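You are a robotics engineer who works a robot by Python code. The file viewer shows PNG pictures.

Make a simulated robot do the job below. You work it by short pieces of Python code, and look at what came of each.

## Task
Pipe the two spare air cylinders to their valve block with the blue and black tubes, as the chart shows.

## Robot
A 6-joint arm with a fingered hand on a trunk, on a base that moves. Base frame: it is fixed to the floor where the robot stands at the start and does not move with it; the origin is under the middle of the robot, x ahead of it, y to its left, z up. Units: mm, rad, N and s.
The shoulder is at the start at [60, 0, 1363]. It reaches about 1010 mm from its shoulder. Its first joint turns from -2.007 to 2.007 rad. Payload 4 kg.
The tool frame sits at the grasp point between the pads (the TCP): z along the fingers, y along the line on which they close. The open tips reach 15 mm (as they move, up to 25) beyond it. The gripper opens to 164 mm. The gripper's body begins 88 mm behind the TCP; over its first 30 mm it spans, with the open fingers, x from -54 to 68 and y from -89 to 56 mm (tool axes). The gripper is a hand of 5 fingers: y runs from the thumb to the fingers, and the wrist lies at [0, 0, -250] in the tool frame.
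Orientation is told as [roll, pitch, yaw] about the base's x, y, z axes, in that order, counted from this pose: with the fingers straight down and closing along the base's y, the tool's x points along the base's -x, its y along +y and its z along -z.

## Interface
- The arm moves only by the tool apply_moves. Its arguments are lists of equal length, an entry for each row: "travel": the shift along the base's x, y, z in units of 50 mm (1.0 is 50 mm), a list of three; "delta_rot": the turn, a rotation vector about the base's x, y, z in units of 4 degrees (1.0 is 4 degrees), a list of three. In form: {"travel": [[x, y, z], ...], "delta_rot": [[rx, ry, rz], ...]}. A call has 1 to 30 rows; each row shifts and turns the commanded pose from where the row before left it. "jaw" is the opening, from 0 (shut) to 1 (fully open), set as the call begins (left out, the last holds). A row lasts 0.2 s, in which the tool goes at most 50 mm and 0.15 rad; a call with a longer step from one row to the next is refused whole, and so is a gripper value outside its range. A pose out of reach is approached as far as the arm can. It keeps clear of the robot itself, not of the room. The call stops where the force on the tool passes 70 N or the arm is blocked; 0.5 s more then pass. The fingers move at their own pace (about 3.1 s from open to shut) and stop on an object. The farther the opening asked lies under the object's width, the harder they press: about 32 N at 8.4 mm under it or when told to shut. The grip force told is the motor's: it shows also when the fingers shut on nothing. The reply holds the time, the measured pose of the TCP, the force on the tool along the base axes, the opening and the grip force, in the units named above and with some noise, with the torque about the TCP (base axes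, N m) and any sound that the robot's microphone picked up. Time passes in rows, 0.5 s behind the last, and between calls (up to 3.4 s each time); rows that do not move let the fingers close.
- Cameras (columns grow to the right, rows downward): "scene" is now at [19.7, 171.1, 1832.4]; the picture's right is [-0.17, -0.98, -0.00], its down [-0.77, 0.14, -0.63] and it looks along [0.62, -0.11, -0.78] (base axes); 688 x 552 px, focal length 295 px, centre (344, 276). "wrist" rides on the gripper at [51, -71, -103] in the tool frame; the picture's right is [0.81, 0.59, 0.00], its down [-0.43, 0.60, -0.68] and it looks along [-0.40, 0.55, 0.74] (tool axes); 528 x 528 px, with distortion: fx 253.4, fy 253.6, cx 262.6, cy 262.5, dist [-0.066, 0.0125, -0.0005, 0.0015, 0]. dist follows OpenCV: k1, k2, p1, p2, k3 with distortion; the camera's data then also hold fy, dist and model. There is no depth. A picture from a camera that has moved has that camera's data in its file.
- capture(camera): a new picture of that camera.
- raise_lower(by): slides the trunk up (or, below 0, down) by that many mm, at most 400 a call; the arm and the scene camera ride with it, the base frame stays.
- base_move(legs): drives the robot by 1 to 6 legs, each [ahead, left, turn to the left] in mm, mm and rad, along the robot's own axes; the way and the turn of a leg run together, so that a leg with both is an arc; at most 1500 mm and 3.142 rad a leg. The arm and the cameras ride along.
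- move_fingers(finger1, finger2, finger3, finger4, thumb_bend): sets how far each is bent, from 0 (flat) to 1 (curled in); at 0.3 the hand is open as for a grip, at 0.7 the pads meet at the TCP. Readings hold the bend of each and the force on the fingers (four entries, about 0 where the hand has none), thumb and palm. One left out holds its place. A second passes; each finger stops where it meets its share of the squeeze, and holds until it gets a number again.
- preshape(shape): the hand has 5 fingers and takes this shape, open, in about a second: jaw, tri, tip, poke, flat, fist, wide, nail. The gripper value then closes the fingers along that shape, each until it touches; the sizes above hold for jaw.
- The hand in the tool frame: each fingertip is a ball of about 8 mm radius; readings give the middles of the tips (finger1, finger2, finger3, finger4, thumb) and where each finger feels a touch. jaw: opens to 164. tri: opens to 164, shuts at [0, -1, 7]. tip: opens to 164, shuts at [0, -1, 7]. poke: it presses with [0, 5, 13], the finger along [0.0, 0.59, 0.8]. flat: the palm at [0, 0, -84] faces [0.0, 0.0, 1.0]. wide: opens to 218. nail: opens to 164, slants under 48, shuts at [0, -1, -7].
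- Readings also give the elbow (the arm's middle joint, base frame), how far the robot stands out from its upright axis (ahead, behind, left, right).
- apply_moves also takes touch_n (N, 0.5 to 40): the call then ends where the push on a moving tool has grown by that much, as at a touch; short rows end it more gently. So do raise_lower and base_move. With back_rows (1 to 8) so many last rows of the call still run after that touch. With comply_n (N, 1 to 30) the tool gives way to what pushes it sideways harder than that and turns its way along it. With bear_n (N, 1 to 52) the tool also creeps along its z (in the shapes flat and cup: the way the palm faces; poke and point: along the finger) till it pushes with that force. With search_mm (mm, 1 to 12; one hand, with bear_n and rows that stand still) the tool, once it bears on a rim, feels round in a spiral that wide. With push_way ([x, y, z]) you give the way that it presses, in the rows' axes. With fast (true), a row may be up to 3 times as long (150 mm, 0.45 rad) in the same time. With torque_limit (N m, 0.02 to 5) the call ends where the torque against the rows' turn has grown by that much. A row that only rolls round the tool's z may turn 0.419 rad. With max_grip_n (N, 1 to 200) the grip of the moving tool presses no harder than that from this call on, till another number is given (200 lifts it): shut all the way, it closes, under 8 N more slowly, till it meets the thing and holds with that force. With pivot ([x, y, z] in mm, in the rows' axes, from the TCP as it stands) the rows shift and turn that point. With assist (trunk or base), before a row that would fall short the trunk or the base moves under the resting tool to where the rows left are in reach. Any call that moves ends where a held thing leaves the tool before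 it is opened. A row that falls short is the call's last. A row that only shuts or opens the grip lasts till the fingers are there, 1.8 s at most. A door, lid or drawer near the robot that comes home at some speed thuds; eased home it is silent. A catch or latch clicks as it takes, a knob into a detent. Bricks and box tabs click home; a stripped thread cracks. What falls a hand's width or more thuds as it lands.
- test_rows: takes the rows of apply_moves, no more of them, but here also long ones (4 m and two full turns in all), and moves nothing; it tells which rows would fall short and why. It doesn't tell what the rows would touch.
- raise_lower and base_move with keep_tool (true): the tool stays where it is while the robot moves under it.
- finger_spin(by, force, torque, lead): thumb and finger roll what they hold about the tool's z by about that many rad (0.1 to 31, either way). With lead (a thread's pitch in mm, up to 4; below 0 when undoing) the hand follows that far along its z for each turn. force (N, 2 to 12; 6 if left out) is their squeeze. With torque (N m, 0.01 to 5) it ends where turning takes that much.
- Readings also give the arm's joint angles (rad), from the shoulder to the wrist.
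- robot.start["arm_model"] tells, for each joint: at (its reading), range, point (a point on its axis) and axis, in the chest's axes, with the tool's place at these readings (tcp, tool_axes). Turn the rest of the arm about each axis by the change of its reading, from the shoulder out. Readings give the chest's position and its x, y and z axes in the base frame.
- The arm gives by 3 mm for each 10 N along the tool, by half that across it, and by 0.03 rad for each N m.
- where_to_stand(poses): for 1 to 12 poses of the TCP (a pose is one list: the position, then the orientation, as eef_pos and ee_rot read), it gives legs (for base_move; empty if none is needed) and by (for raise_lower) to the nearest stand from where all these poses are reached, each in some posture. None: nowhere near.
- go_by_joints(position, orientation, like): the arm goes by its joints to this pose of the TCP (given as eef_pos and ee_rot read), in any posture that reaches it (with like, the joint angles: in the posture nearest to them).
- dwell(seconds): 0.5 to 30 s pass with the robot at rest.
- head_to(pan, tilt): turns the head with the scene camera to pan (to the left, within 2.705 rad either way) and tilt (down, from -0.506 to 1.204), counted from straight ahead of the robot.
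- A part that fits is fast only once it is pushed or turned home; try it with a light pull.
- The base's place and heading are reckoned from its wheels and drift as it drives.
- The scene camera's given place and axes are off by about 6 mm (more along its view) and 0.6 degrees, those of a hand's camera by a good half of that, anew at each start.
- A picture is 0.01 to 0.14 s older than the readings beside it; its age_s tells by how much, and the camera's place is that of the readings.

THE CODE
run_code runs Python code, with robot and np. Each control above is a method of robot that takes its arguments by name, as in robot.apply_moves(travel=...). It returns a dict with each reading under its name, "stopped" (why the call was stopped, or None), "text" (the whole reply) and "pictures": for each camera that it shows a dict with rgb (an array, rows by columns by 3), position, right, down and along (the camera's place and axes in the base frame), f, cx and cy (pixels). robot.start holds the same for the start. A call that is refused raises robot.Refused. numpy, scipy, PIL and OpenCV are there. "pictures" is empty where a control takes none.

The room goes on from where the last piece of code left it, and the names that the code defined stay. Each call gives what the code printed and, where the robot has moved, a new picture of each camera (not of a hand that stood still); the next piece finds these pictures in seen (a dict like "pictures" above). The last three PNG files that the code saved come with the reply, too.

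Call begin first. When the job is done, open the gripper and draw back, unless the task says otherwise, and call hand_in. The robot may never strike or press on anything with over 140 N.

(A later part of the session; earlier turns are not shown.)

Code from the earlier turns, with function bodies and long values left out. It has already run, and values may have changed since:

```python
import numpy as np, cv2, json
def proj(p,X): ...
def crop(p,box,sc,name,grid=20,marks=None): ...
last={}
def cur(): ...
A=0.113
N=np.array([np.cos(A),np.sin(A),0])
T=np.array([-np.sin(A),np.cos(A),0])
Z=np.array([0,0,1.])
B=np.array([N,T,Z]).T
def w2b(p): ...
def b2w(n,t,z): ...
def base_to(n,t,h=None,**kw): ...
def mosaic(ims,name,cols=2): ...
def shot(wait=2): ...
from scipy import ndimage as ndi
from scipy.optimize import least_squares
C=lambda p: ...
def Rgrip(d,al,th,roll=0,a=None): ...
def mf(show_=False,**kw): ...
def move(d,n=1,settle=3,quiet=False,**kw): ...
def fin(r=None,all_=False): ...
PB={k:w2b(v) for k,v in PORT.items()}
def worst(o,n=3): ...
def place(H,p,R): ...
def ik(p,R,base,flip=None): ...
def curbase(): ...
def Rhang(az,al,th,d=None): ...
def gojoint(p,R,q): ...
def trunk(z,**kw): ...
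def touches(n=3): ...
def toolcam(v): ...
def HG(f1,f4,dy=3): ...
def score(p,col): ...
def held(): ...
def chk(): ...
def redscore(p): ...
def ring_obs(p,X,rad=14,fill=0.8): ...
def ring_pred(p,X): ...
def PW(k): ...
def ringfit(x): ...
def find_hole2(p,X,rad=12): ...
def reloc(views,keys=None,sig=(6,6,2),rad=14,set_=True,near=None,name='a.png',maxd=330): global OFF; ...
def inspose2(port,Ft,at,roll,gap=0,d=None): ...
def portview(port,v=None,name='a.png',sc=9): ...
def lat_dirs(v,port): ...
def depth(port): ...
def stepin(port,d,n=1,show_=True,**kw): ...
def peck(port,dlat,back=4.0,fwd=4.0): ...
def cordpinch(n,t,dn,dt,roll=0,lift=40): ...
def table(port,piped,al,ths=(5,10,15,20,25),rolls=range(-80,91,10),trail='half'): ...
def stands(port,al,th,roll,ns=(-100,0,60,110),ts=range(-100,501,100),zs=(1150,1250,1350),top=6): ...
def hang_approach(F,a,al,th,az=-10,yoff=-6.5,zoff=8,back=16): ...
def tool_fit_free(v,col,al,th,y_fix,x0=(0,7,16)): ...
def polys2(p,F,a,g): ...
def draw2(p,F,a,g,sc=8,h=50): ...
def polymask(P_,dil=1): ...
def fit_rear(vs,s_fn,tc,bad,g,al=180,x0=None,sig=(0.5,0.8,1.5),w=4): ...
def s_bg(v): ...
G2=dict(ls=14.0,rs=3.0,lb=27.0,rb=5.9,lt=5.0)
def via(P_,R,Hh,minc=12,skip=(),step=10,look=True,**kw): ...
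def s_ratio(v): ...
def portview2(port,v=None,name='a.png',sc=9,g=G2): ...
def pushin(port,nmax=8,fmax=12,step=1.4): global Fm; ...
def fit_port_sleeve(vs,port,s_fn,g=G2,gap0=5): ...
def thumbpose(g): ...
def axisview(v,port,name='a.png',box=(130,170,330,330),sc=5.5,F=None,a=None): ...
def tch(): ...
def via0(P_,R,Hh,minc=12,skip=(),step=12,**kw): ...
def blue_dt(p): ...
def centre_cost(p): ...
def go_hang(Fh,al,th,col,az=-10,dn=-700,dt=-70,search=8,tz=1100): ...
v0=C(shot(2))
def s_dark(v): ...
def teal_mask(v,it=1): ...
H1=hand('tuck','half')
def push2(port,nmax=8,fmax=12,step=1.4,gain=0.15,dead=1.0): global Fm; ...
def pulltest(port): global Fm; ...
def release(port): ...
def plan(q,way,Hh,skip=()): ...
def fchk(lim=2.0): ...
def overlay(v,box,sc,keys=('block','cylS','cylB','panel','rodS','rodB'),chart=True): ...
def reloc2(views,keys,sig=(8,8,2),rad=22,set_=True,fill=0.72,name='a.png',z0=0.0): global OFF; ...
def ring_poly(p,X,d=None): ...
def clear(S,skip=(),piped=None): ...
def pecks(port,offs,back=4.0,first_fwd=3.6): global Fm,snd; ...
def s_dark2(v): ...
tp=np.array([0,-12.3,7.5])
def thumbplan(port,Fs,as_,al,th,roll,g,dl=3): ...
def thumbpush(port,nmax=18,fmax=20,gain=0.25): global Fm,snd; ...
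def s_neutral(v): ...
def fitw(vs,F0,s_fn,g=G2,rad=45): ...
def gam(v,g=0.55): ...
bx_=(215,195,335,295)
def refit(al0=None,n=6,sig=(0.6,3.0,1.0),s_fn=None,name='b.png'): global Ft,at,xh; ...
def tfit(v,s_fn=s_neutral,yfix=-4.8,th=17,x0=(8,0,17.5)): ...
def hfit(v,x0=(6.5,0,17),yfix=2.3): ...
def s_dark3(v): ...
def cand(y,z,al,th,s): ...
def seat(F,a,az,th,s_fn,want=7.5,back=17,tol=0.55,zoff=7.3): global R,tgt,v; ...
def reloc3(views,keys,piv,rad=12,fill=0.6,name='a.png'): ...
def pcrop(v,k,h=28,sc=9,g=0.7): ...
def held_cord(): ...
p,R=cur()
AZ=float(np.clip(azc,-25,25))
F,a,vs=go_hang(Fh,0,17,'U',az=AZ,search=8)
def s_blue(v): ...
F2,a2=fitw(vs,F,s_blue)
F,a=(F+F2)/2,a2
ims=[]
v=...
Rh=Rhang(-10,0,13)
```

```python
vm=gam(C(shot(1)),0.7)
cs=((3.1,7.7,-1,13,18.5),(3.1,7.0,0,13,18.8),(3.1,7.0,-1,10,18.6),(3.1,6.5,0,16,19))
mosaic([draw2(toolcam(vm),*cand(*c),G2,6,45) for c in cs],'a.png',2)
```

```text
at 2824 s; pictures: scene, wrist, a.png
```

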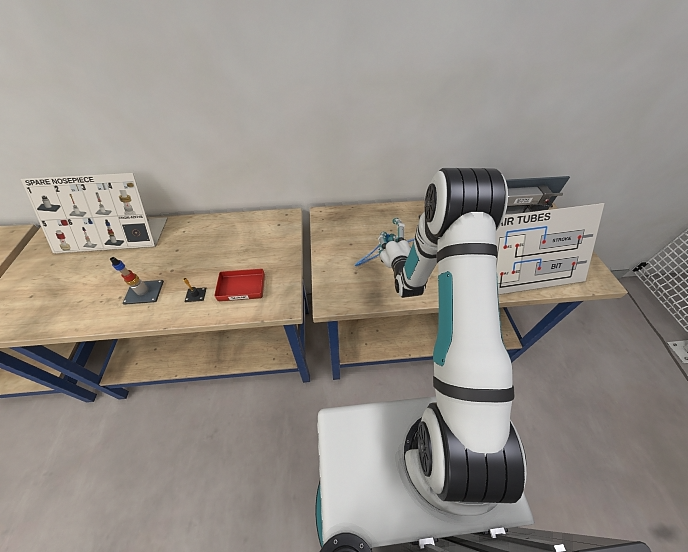

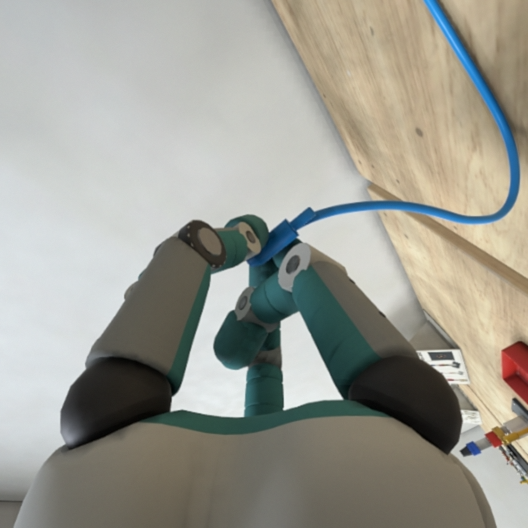

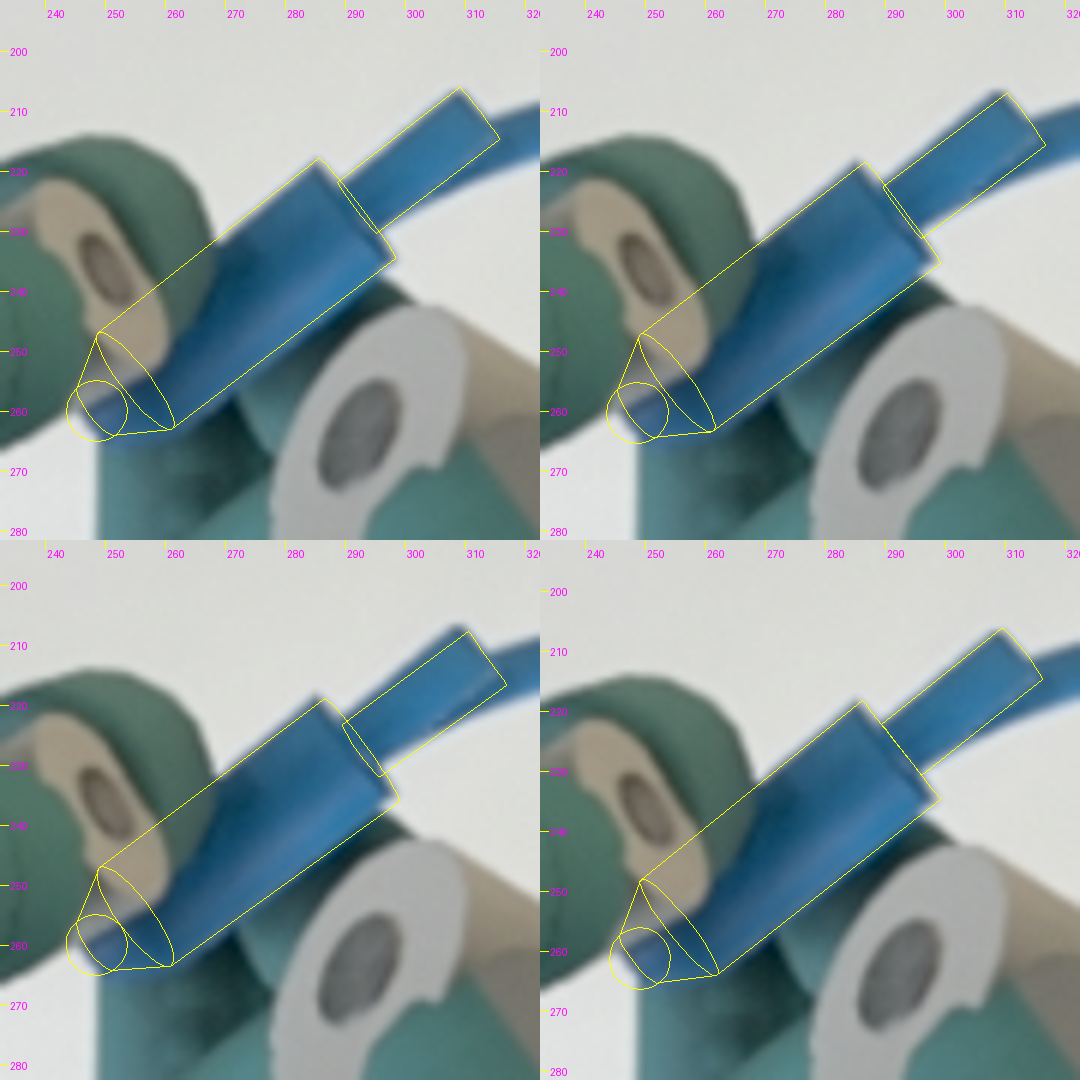

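```python
xh=np.array([3.0,7.0,-1,15,18.4]);Ft,at=cand(*xh);port='A1'
ROLL=33
pI,RI=inspose2(port,Ft,at,ROLL,gap=24)
via(b2w(630,90,1050),RI,H1,step=10,look=False,ang=0.08);fin()
base_to(-100,70,keep_tool=True);fchk();trunk(1330,keep_tool=True);fchk()
va=via(b2w(650,-20,1045),RI,H1)
vb=via(b2w(660,-85,1035),RI,H1);fin()
mosaic([overlay(va,(130,60,430,360),2.5),overlay(vb,(130,60,430,360),2.5)],'a.png',2)
```

```text
q [-0.03  0.95  0.    1.28  2.31 -0.79 -1.05] margin 0.25 jump 0.18 [('table', 119.9), ('sol1', 214.6), ('block', 223.6)]
t 2832.8 bend [1.0, 0.65, 0.65, 0.45, 0.7] ff [0.0, 8.4, 8.6, 0.0, 15.2, 0.0] tips [[7.2, 13.7, 8.5], [-6.6, 14.0, 9.0], [-0.2, -7.7, 6.6]] ['touch: [-, [5.6, 8.5, 9.3], [-5.1, 9.1, 7.9], -, [0.0, -2.8, 8.0]]'] F [ 0.1 -0.1 -0.2] 
base (array([-95.92,  64.63]), 0.121) None tcp [ 627.74   90.8  1050.4 ]
  q [-0.06  0.94  0.    1.43  2.22 -0.75 -0.87] margin 0.56 jump 0.01 [('sol1', 121.9), ('block', 126.1), ('A1', 137.2)]
  q [ 0.04  0.97  0.    1.38  2.2  -0.69 -0.95] margin 0.64 jump 0.01 [('A1', 84.5), ('block', 86.3), ('sol1', 89.8)]
t 2847.8 bend [1.0, 0.65, 0.65, 0.45, 0.7] ff [0.0, 8.4, 8.6, 0.1, 15.9, 0.0] tips [[7.2, 13.7, 8.5], [-7.4, 12.2, 8.4], [-0.2, -7.7, 6.6]] ['touch: [-, [6.2, 8.3, 8.8], [-5.7, 9.2, 7.7], -, [0.1, -3.1, 7.6]]'] F [ 0.3 -0.1 -0.3]
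at 2849 s; pictures: scene, wrist, a.png
```

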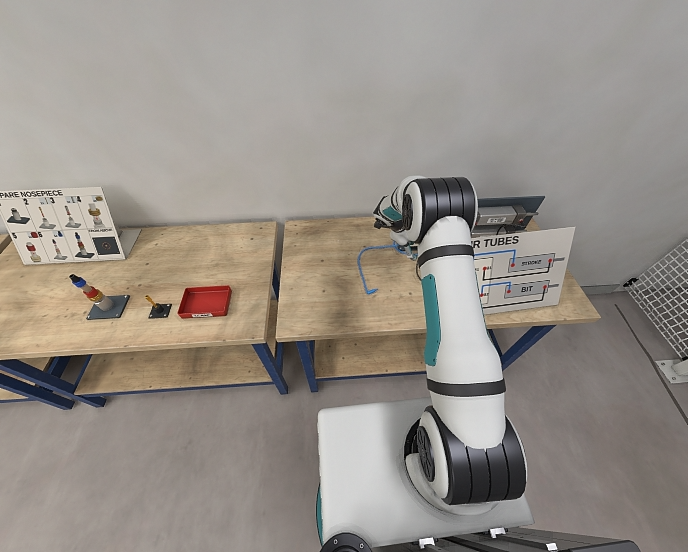

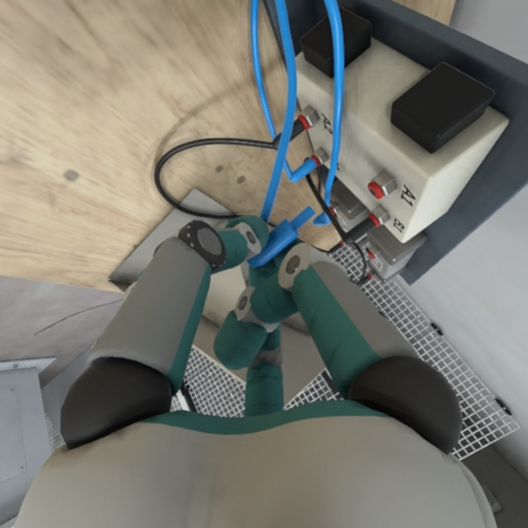

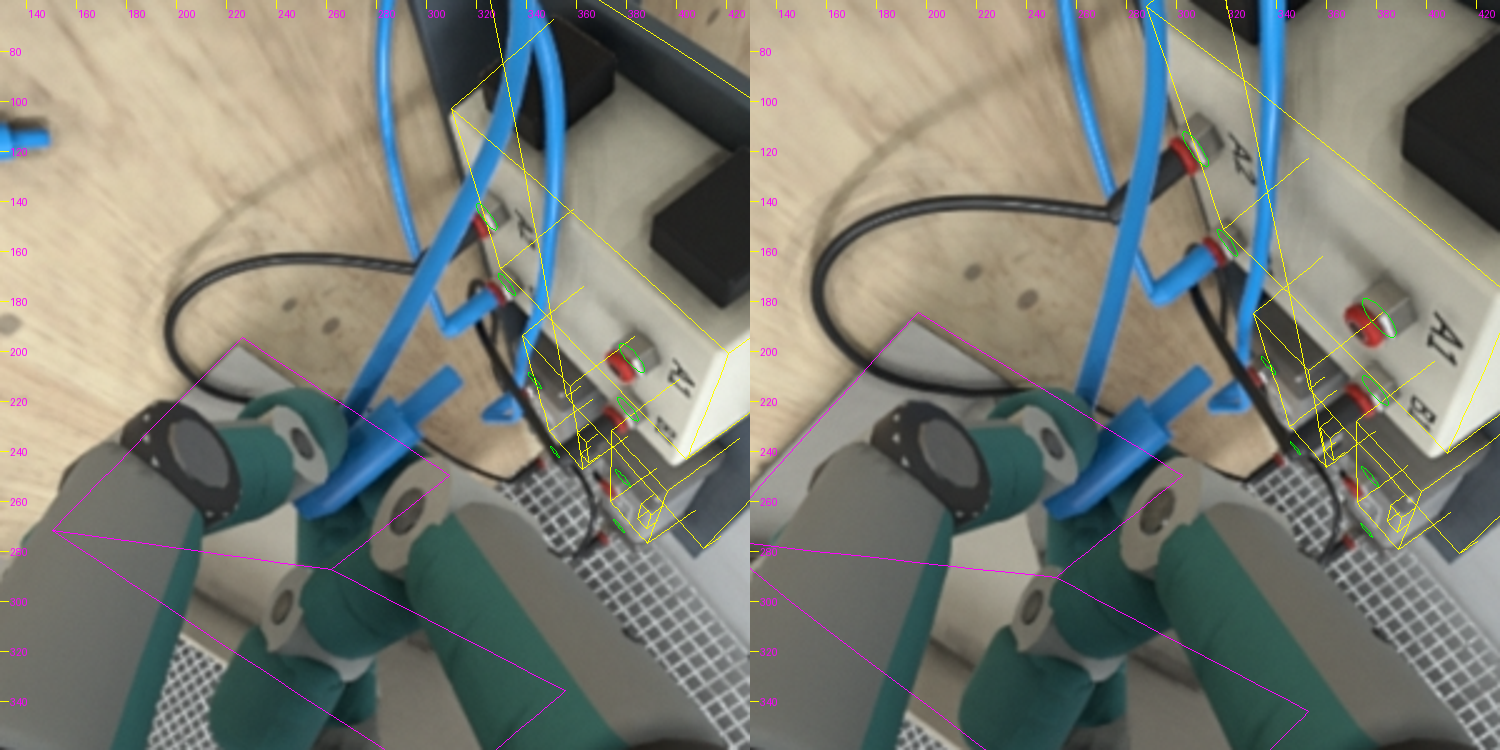

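```python
OFF=np.array([-2.,-24,0])
vc=via(b2w(672,-125,1030),Rgrip(N,0,0,20,a=at),H1,skip=(port,))
vd=via(b2w(668,-105,1035),Rgrip(N,0,0,52,a=at),H1,skip=(port,))
def fit_manual(obs,piv):
    def P(k,x):
        d=PB[k]-PB[piv];return b2w(*(PB[k]+x[:3]+x[3]*0.001*np.array([-d[1],d[0],0])))+N*1.5
    f=lambda x:np.r_[np.concatenate([proj(p,P(k,x))-np.array(uv) for p,k,uv in obs]),(x[:3]-OFF)/np.array([8,8,1.5])]
    s=least_squares(f,np.r_[OFF,0]+0.01,diff_step=None,x_scale=[1,1,1,5]);print(s.x.round(1),s.fun.round(1));return s.x
fit_manual([(vb,'A1',(375.5,189)),(vb,'B1',(375,218)),(vb,'A2',(303,122)),(vb,'B2',(316,160)),(vb,'Bc',(331,210)),(vb,'Sc',(361,256)),(vb,'Sr',(369,277)),(vb,'Br',(341,244))],'A1')
reloc2([va,vb,vc,vd],['A1'],sig=(6,6,1.5),fill=0.65,rad=16)
```

```text
q [ 0.18  0.99  0.    1.29  2.62 -0.6  -1.37] margin 0.24 jump 0.03 [('B1', 64.6), ('block', 65.3), ('chart2', 67.1)]
  q [-0.02  1.11  0.    1.29  1.86 -0.93 -0.73] margin 0.24 jump 0.07 [('block', 65.5), ('B1', 65.6), ('chart2', 67.4)]
[  0.6 -24.9  -1.8 -47.9] [-0.1 -0.1 -2.3  1.1  0.6 -0.3 -1.   0.1 -1.3  0.4  8.2 -1.  -2.2  0.3 -1.7  0.5  0.3 -0.1 -1.2]
offset [ -0.4 -24.    0.1] sd [0.7 1.9 0.8] [(0, 'A1', 0.86, [0.6, -0.4]), (1, 'A1', 0.91, [0.8, 1.0]), (2, 'A1', 0.96, [-0.9, -0.1]), (3, 'A1', 0.96, [-0.7, -0.4])]
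at 2855 s; pictures: scene, wrist, a.png
```

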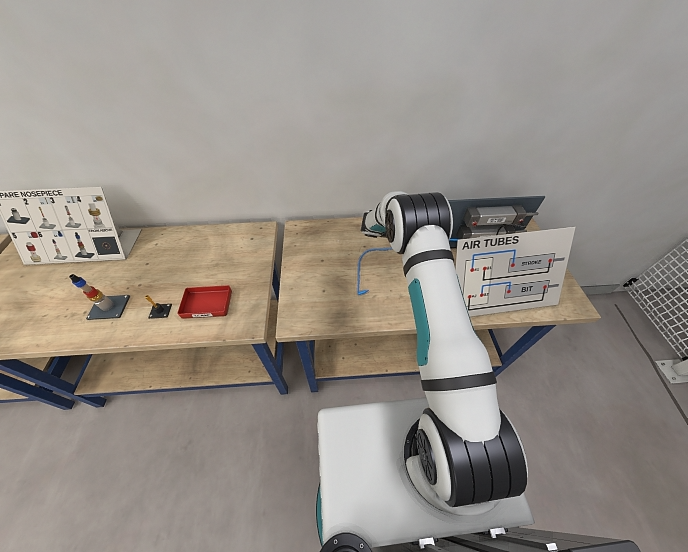

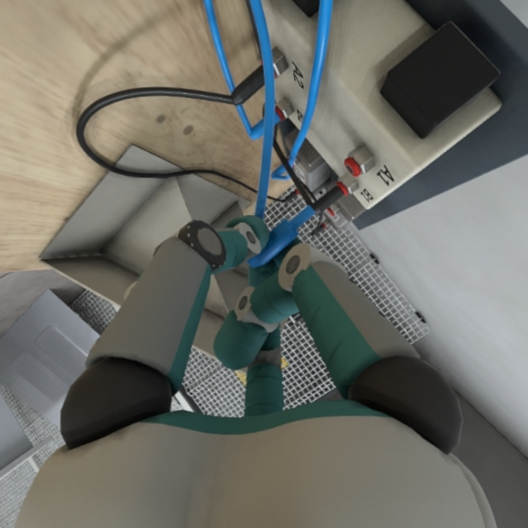

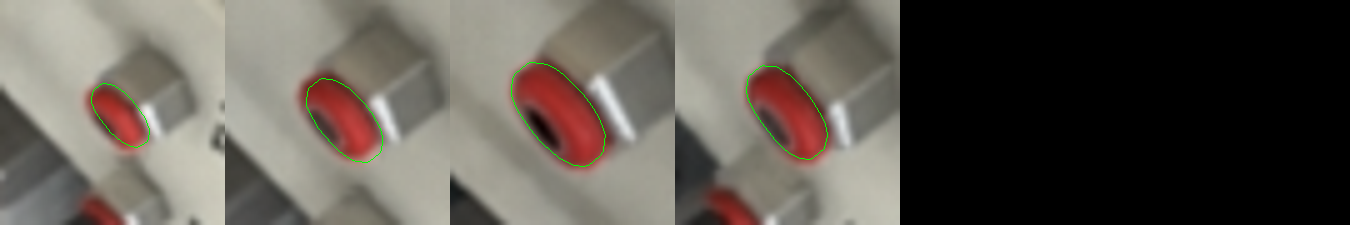

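```python
print(B,N,T,A)
def reframe(dA,piv):
    global A,B,N,T,OFF
    X=PW(piv);A=A+dA;B=np.array([[np.cos(A),-np.sin(A),0],[np.sin(A),np.cos(A),0],[0,0,1]]);N=B[:,0].copy();T=B[:,1].copy();OFF=w2b(X)-PB[piv];print('A',A,'OFF',OFF)
reframe(-0.045,'A1');DN=N
p,R=cur();print(curbase(),[x.round(2) for x in ik(p,R,curbase())],last['joint angles'])
mosaic([overlay(vb,(130,60,430,360),2.5),overlay(vc,(130,60,430,360),2.5)],'a.png',2)
```

```text
[[ 0.99 -0.11  0.  ]
 [ 0.11  0.99  0.  ]
 [ 0.    0.    1.  ]] [0.99 0.11 0.  ] [-0.11  0.99  0.  ] 0.113
A 0.068 OFF [5.76 9.65 0.12]
(np.float64(-94.46264751986389), np.float64(61.15985794242785), 0.05299999999999999, np.float64(1329.5)) [array([-0.02,  1.11,  0.  ,  1.29, -1.28,  0.93,  2.41]), array([-0.02,  1.11,  0.  ,  1.29,  1.87, -0.93, -0.73])] [-0.028, 1.101, 0.0, 1.295, 1.862, -0.93, -0.724]
at 2855 s; pictures: a.png
```

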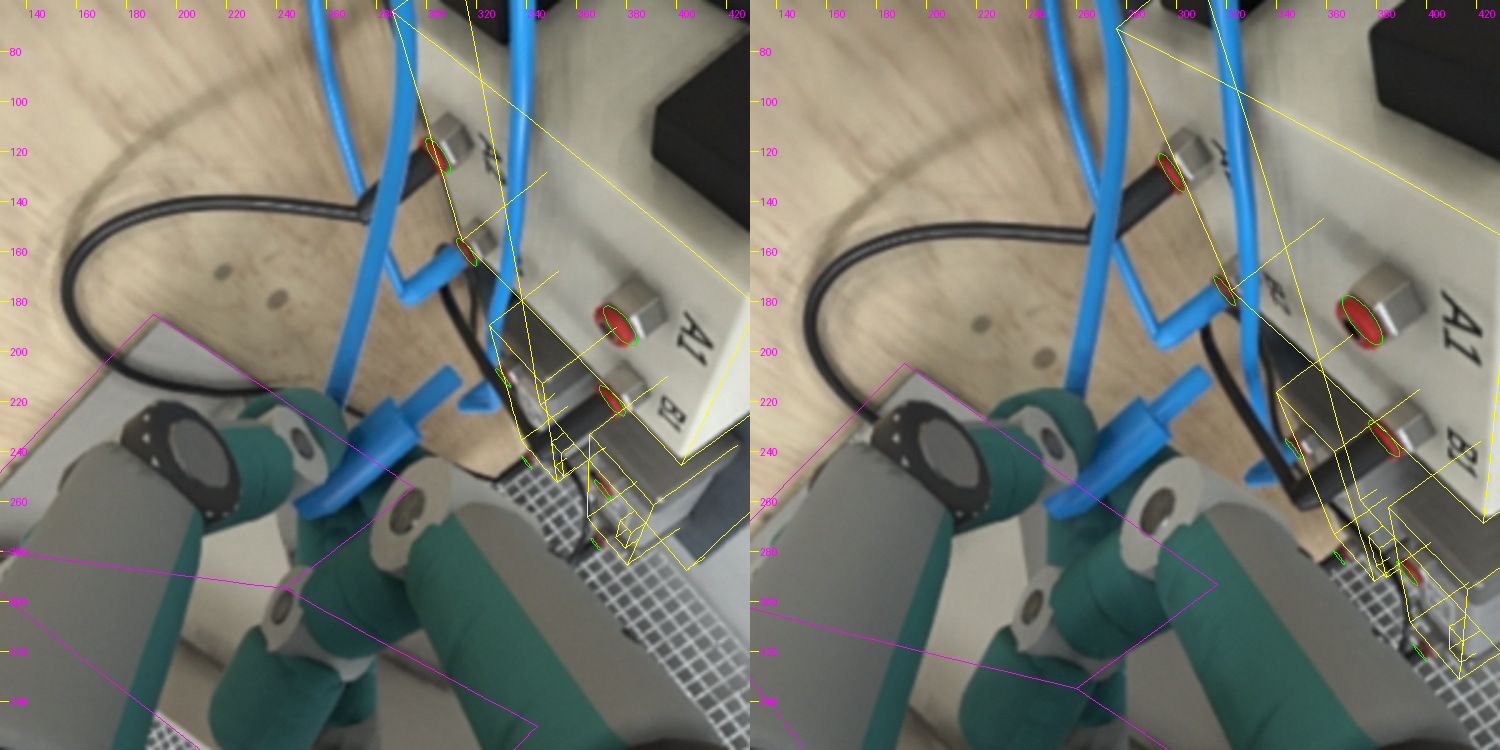

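```python
pI,RI=inspose2(port,Ft,at,ROLL,gap=25)
print(worst(clear(place(H1,pI+N*27,RI),skip=(port,)),4))
via(pI-N*10+T*12+Z*6,RI,H1,skip=(port,),look=False)
ve=via(pI,RI,H1,skip=(port,),step=5)
reloc2([vb,vc,vd,ve],[port],sig=(2,2,1.5),fill=0.65,rad=14,name='b.png')
v,im=portview2(port,gam(ve,0.7));los,perp=lat_dirs(v,port);print(w2b(los),w2b(perp),depth(port));fin()
```

```text
[('block', 12.5), ('sol1', 22.7), ('B1', 34.7), ('panel', 58.3)]
  q [ 0.11  1.08  0.    1.18  2.29 -0.74 -1.08] margin 0.48 jump 0.03 [('block', 50.3), ('B1', 50.5), ('sol1', 57.7)]
  q [ 0.12  1.13  0.    1.11  2.3  -0.75 -1.11] margin 0.56 jump 0.0 [('B1', 36.9), ('block', 37.5), ('sol1', 46.1)]
offset [ 5.5 10.1  0.2] sd [0.6 1.3 0.7] [(0, 'A1', 0.85, [0.7, 1.0]), (1, 'A1', 0.9, [-1.1, -0.2]), (2, 'A1', 0.9, [-0.8, -0.2]), (3, 'A1', 0.86, [1.2, -0.7])]
[-0.   -0.9  -0.44] [-0.    0.44 -0.9 ] [-10.86  -0.71  -0.47]
t 2860.7 bend [1.0, 0.65, 0.65, 0.45, 0.7] ff [0.0, 8.4, 8.6, 0.0, 16.2, 0.1] tips [[7.2, 13.7, 8.5], [-8.0, 12.9, 9.0], [-0.2, -7.7, 6.6]] ['touch: [-, [5.2, 8.2, 9.0], [-5.7, 9.3, 8.0], -, [0.1, -2.4, 7.6]]'] F [-0.4  0.  -0.1]
at 2861 s; pictures: scene, wrist, b.png, a.png
```

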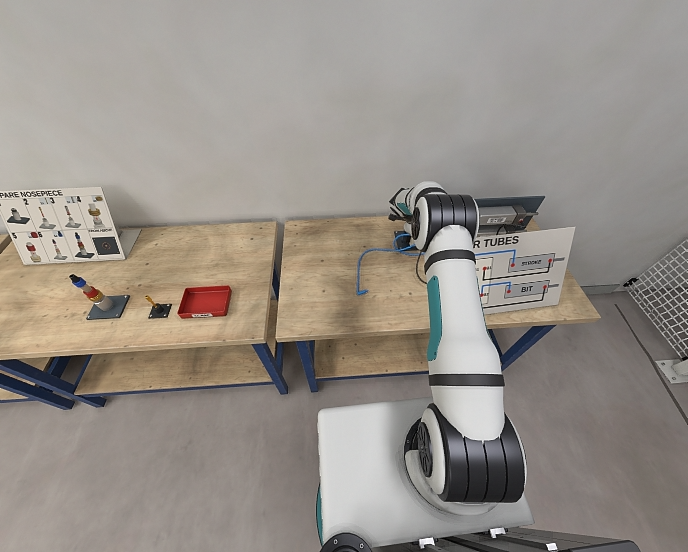

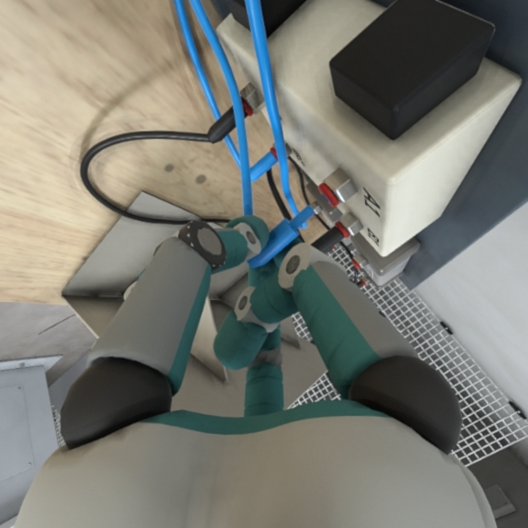

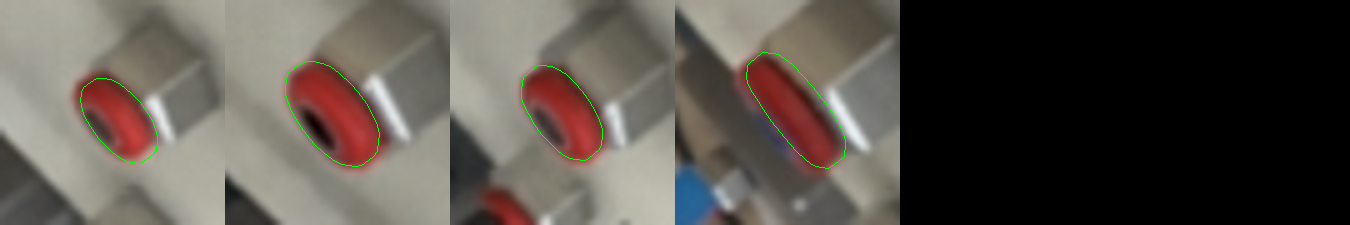

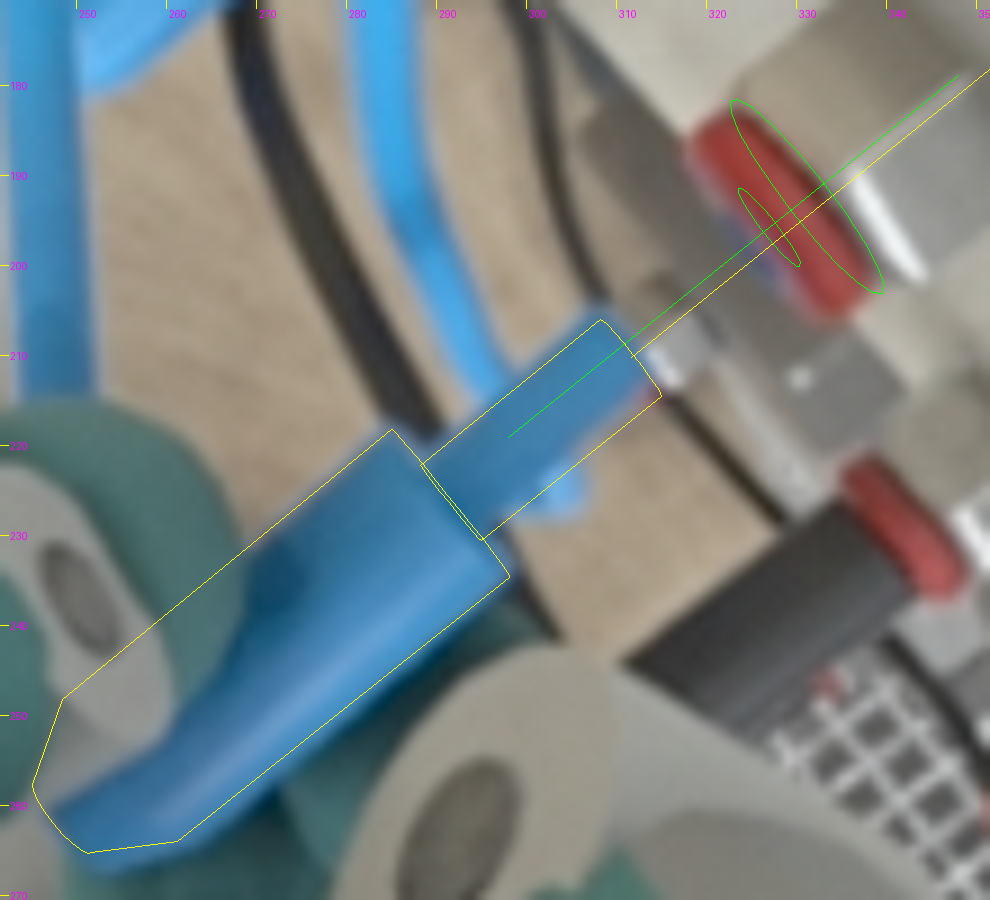

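```python
xh=np.array([3.0,7.0,-1,17.5,18.4]);Ft,at=cand(*xh)
Fm,snd,r=stepin(port,los*0.8+N*5.5,3)
v,im=portview2(port,gam(C(shot(2)),0.7))
```

```text
tip [-6.9 -0.8 -1.6] F [ 0.2 -0.2 -0.5] lat(los,perp) [0.4 0.4] ff [8.4, 8.7, 16.0]
at 2863 s; pictures: scene, wrist, a.png
```

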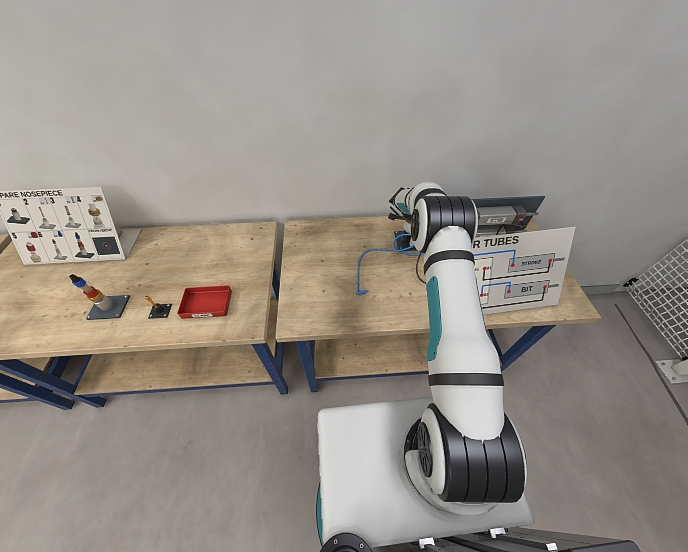

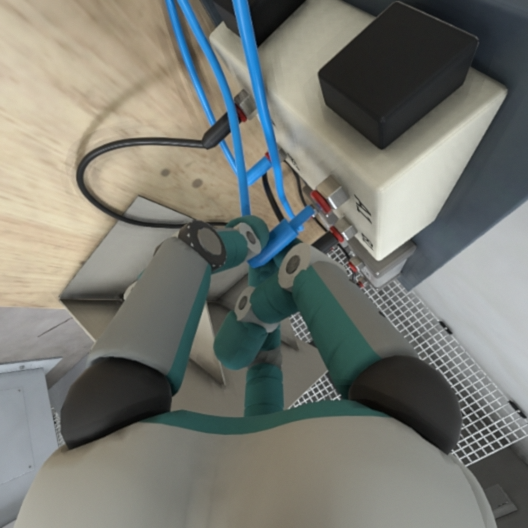

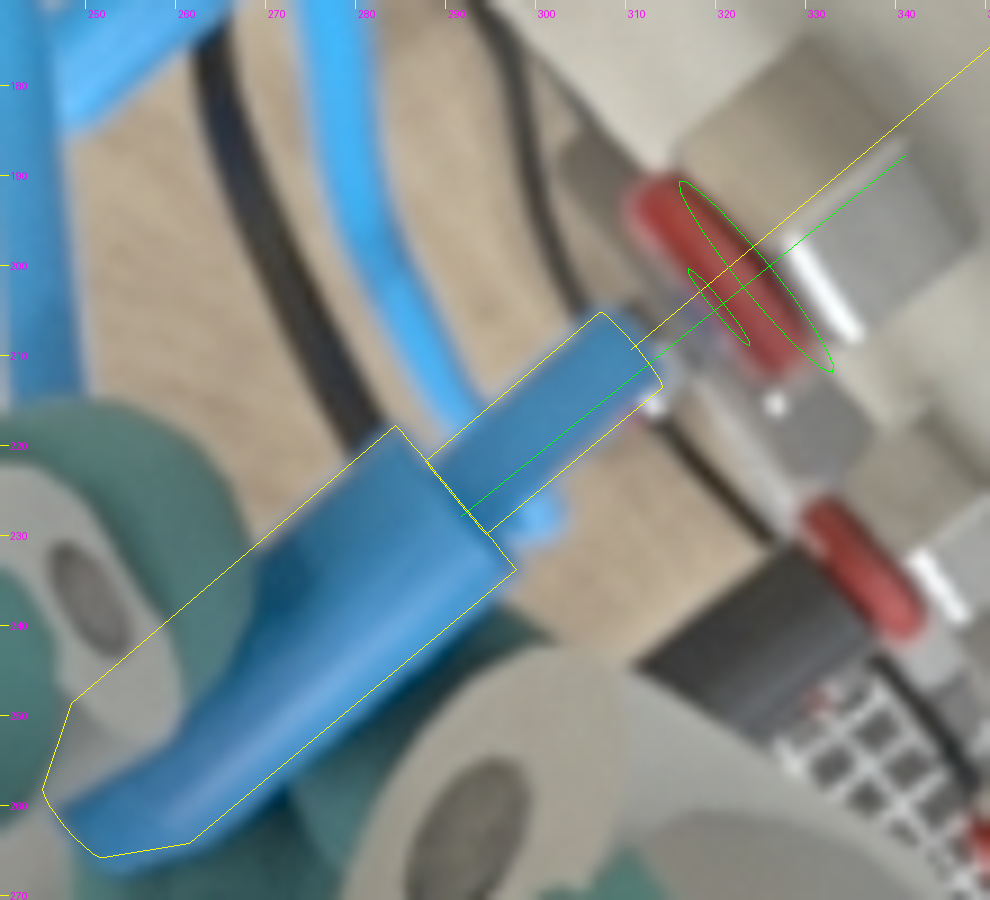

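```python
Fm,snd,r=stepin(port,N*2.5-perp*0.2)
for i in range(7):
    Fm,snd,r=stepin(port,N*1.4)
    if abs(Fm[0])>2.5: break
v,im=portview2(port,gam(C(shot(1)),0.7))
```

```text
tip [-3.8 -1.3 -1.2] F [0.1 0.1 0.1] lat(los,perp) [-0.1 -0. ] ff [8.5, 8.7, 16.1]  
tip [-3.2 -1.4 -1.5] F [-0.6  0.   0.1] lat(los,perp) [-0.  -0.1] ff [8.6, 8.7, 16.2]  
tip [-2.8 -1.4 -1.5] F [-3.  -0.  -0.5] lat(los,perp) [0.3 0.4] ff [8.1, 8.8, 16.4]
at 2866 s; pictures: scene, wrist, a.png
```

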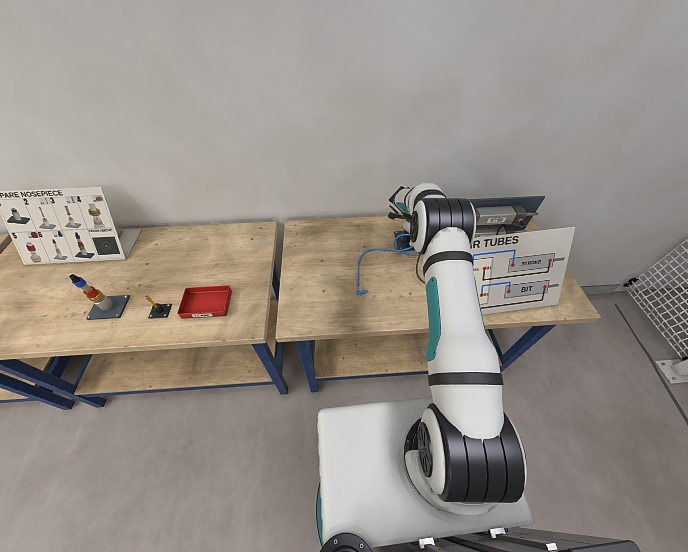

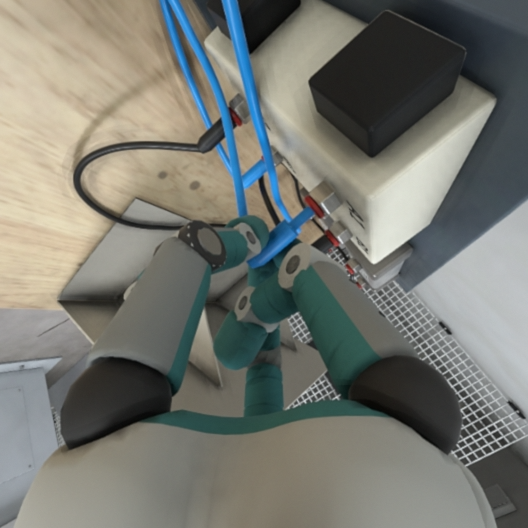

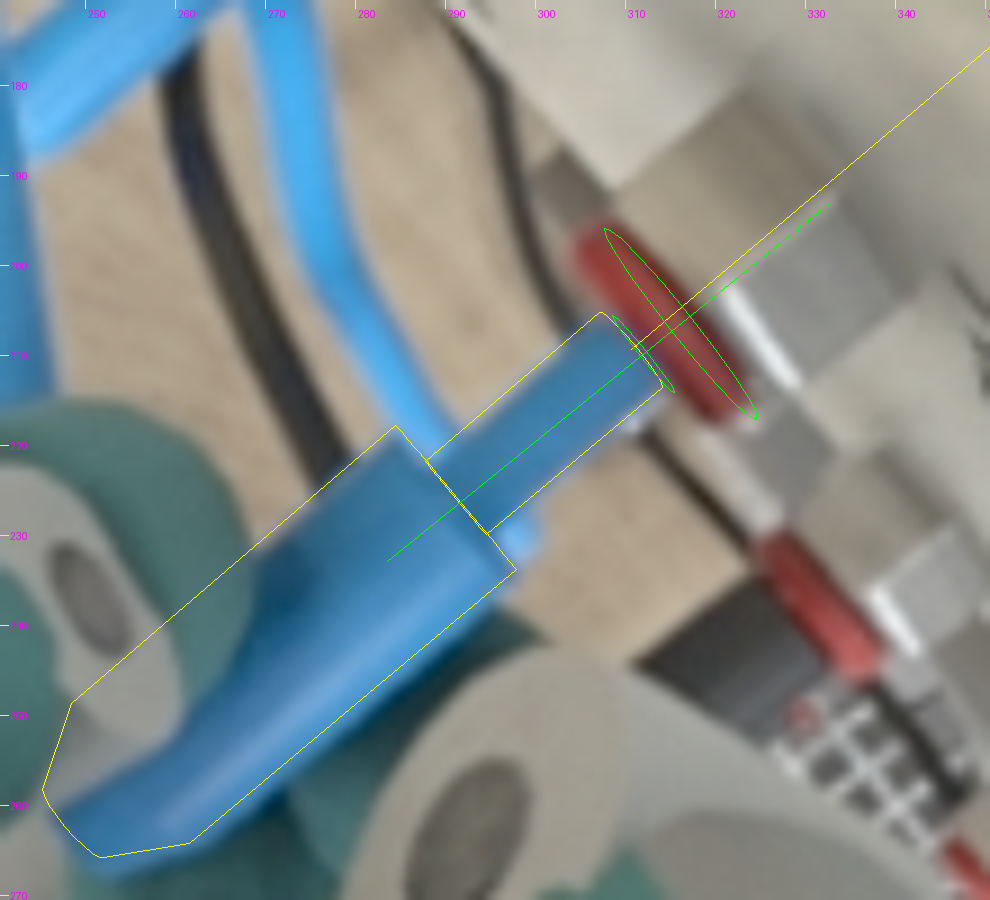

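```python
Fm,snd,r=stepin(port,N*0.9)
if abs(Fm[0])>3.5: pecks(port,[(2,0),(-2,0),(4,0),(-4,0)],back=4.0,first_fwd=4.0)
v,im=portview2(port,gam(C(shot(1)),0.7));fin()
```

```text
tip [-0.9 -2.1 -1.5] F [-5.2  0.1  0.1] lat(los,perp) [-0.1 -0. ] ff [8.1, 8.8, 16.6]  
tip [-0.5 -3.7 -2.6] e(los,perp) [4.5 0.7] F [-3.7 -0.2  0. ] lat [ 0.1 -0.1] ff [8.6, 8.6, 16.2]  
  offset 2 0
tip [-2.4  1.3  1.5] e(los,perp) [-1.8 -0.7] F [-3.3  0.5 -0.2] lat [-0.3  0.4] ff [8.3, 8.6, 16.6]  
  offset -2 0
tip [ 0.3 -5.8 -4.1] e(los,perp) [7.  1.2] F [-0.3  0.3 -0.2] lat [-0.1  0.3] ff [8.1, 8.1, 16.6]  
  offset 4 0
t 2874.6 bend [1.0, 0.65, 0.65, 0.45, 0.7] ff [0.1, 8.1, 8.0, 0.1, 16.5, 0.0] tips [[7.2, 13.7, 8.5], [-7.8, 14.2, 9.3], [-0.2, -7.7, 6.6]] ['touch: [-, [6.0, 7.6, 8.7], [-5.6, 8.7, 7.7], -, [-0.1, -3.5, 7.1]]'] F [-0.3  1.  -0.4]
at 2875 s; pictures: scene, wrist, a.png
```

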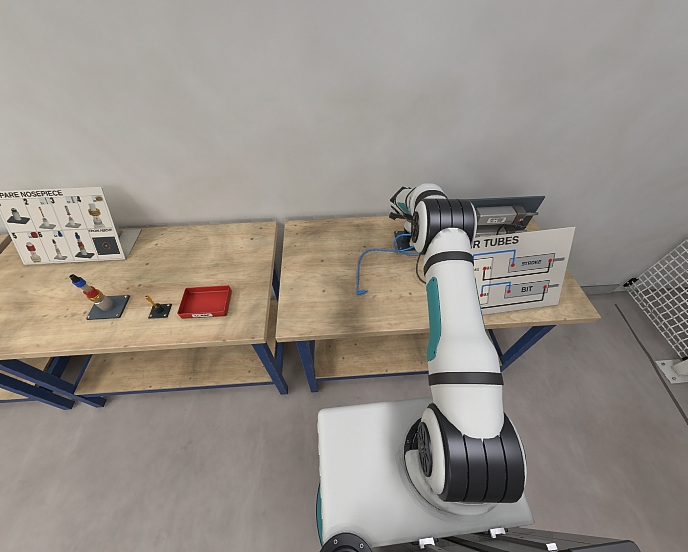

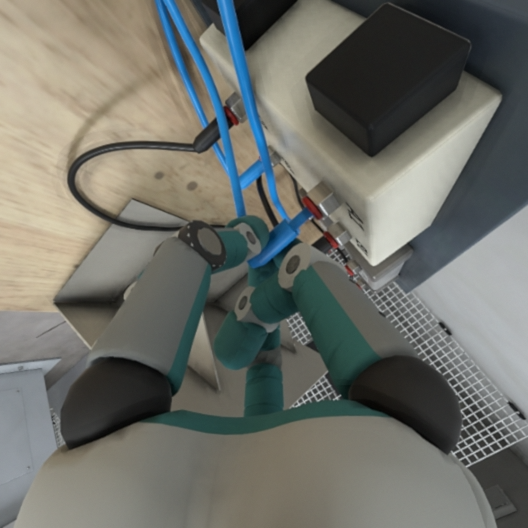

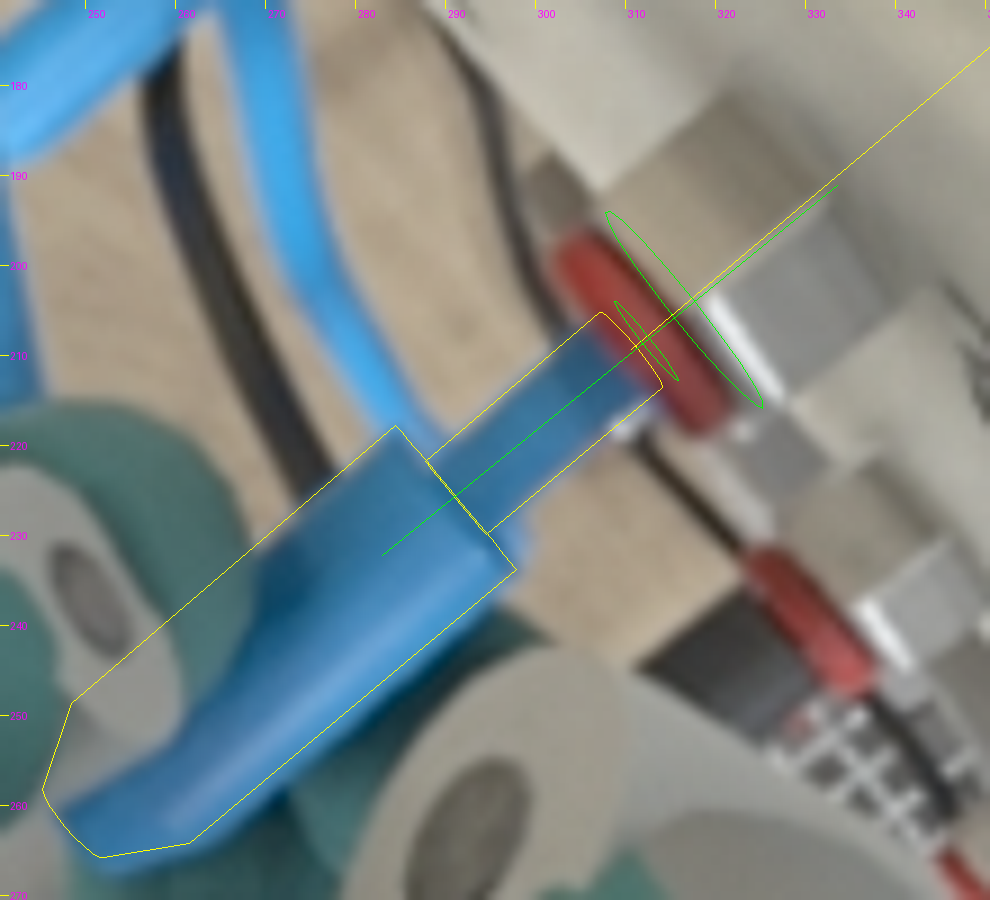

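```python
snd=push2(port,nmax=12,fmax=12.5,step=1.4,gain=0.25,dead=0.5)
v,im=portview2(port,gam(C(shot(1)),0.7));fin()
```

```text
tip [ 1.3 -5.1 -3.4] F [-2.3  0.4 -0.5] lat(los,perp) [-0.1  0.6] ff [8.4, 8.2, 16.6]  
tip [ 1.8 -4.9 -3.5] F [-2.9  0.2  0.1] lat(los,perp) [-0.2 -0. ] ff [8.4, 8.5, 16.5]  
tip [ 1.8 -4.3 -3.7] F [-4.5  0.3  0.2] lat(los,perp) [-0.3 -0. ] ff [8.2, 8.7, 16.9]  
tip [ 3.2 -5.  -4.2] F [-5.8  0.6 -0.5] lat(los,perp) [-0.3  0.8] ff [7.9, 8.9, 17.0]  
tip [ 5.3 -4.7 -3.4] F [-4.4  0.7 -0.9] lat(los,perp) [-0.2  1.1] ff [8.0, 8.3, 16.8]  
tip [ 5.7 -4.8 -3.4] F [-6.4  1.   0.1] lat(los,perp) [-1.   0.4] ff [7.7, 8.6, 17.6]  
tip [ 6.4 -6.6 -3. ] F [-8.7  1.5 -0.7] lat(los,perp) [-1.   1.3] ff [7.9, 8.8, 18.0]  
tip [ 9.8 -5.3 -3.6] F [-6.6 -1.1  0.4] lat(los,perp) [ 0.8 -0.8] ff [3.9, 5.1, 9.5]  
t 2884.5 bend [1.0, 0.65, 0.65, 0.45, 0.7] ff [0.0, 4.7, 4.4, 0.1, 14.5, 0.0] tips [[6.8, 14.9, 9.0], [-10.0, 11.9, 9.5], [0.2, -5.9, 6.2]] ['touch: [-, [6.8, 9.1, 6.7], [-8.6, 8.7, 2.8], -, [1.1, -1.3, 4.5]]'] F [-3.1  1.8 -4.7]
at 2885 s; pictures: scene, wrist, a.png
```

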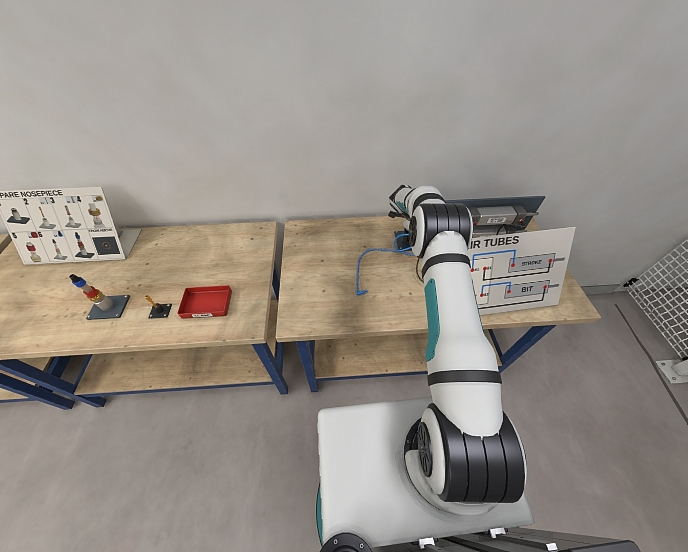

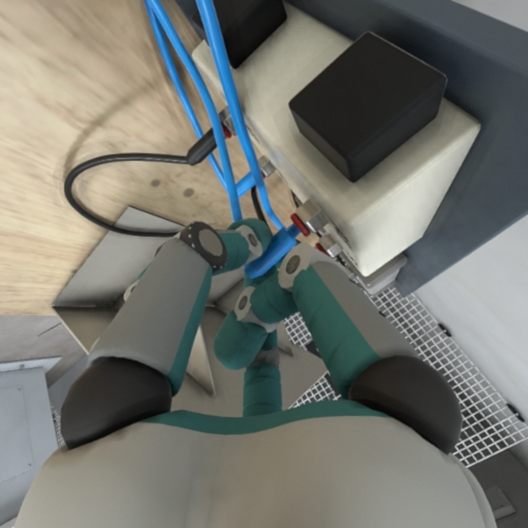

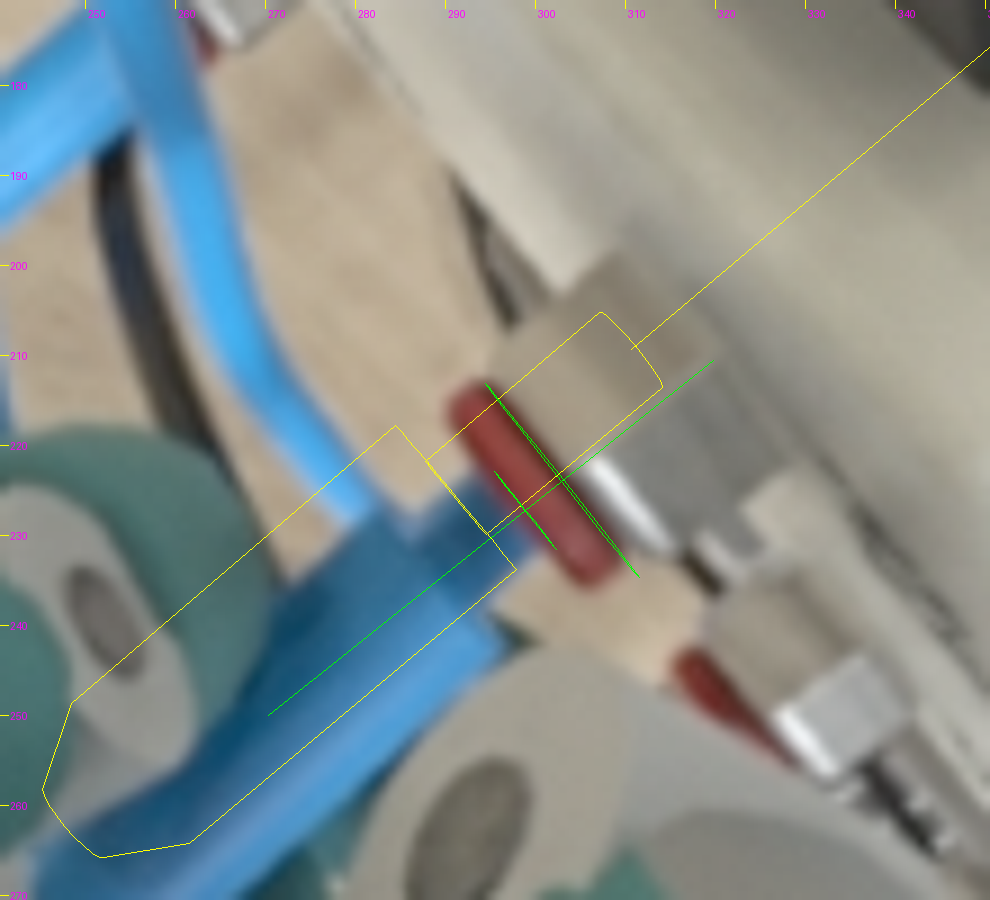

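```python
mf(finger2=0.62,finger3=0.62,thumb_bend=0.62);mf(finger2=0.59,finger3=0.59,thumb_bend=0.59);fin()
v=C(shot(2));axisview(gam(v,0.7),port,box=(190,160,350,320),sc=6)
print(tp)
```

```text
t 2886.7 bend [1.0, 0.59, 0.59, 0.45, 0.59] ff [0.0, 0.0, 0.0, 0.0, 0.0, 0.0] tips [[18.2, 25.0, 6.0], [-17.7, 24.2, 7.5], [-0.1, -28.9, 5.7]] [] F [ 0.2 -0.2  0. ] 
[  0.  -12.3   7.5]
at 2887 s; pictures: scene, wrist, a.png
```

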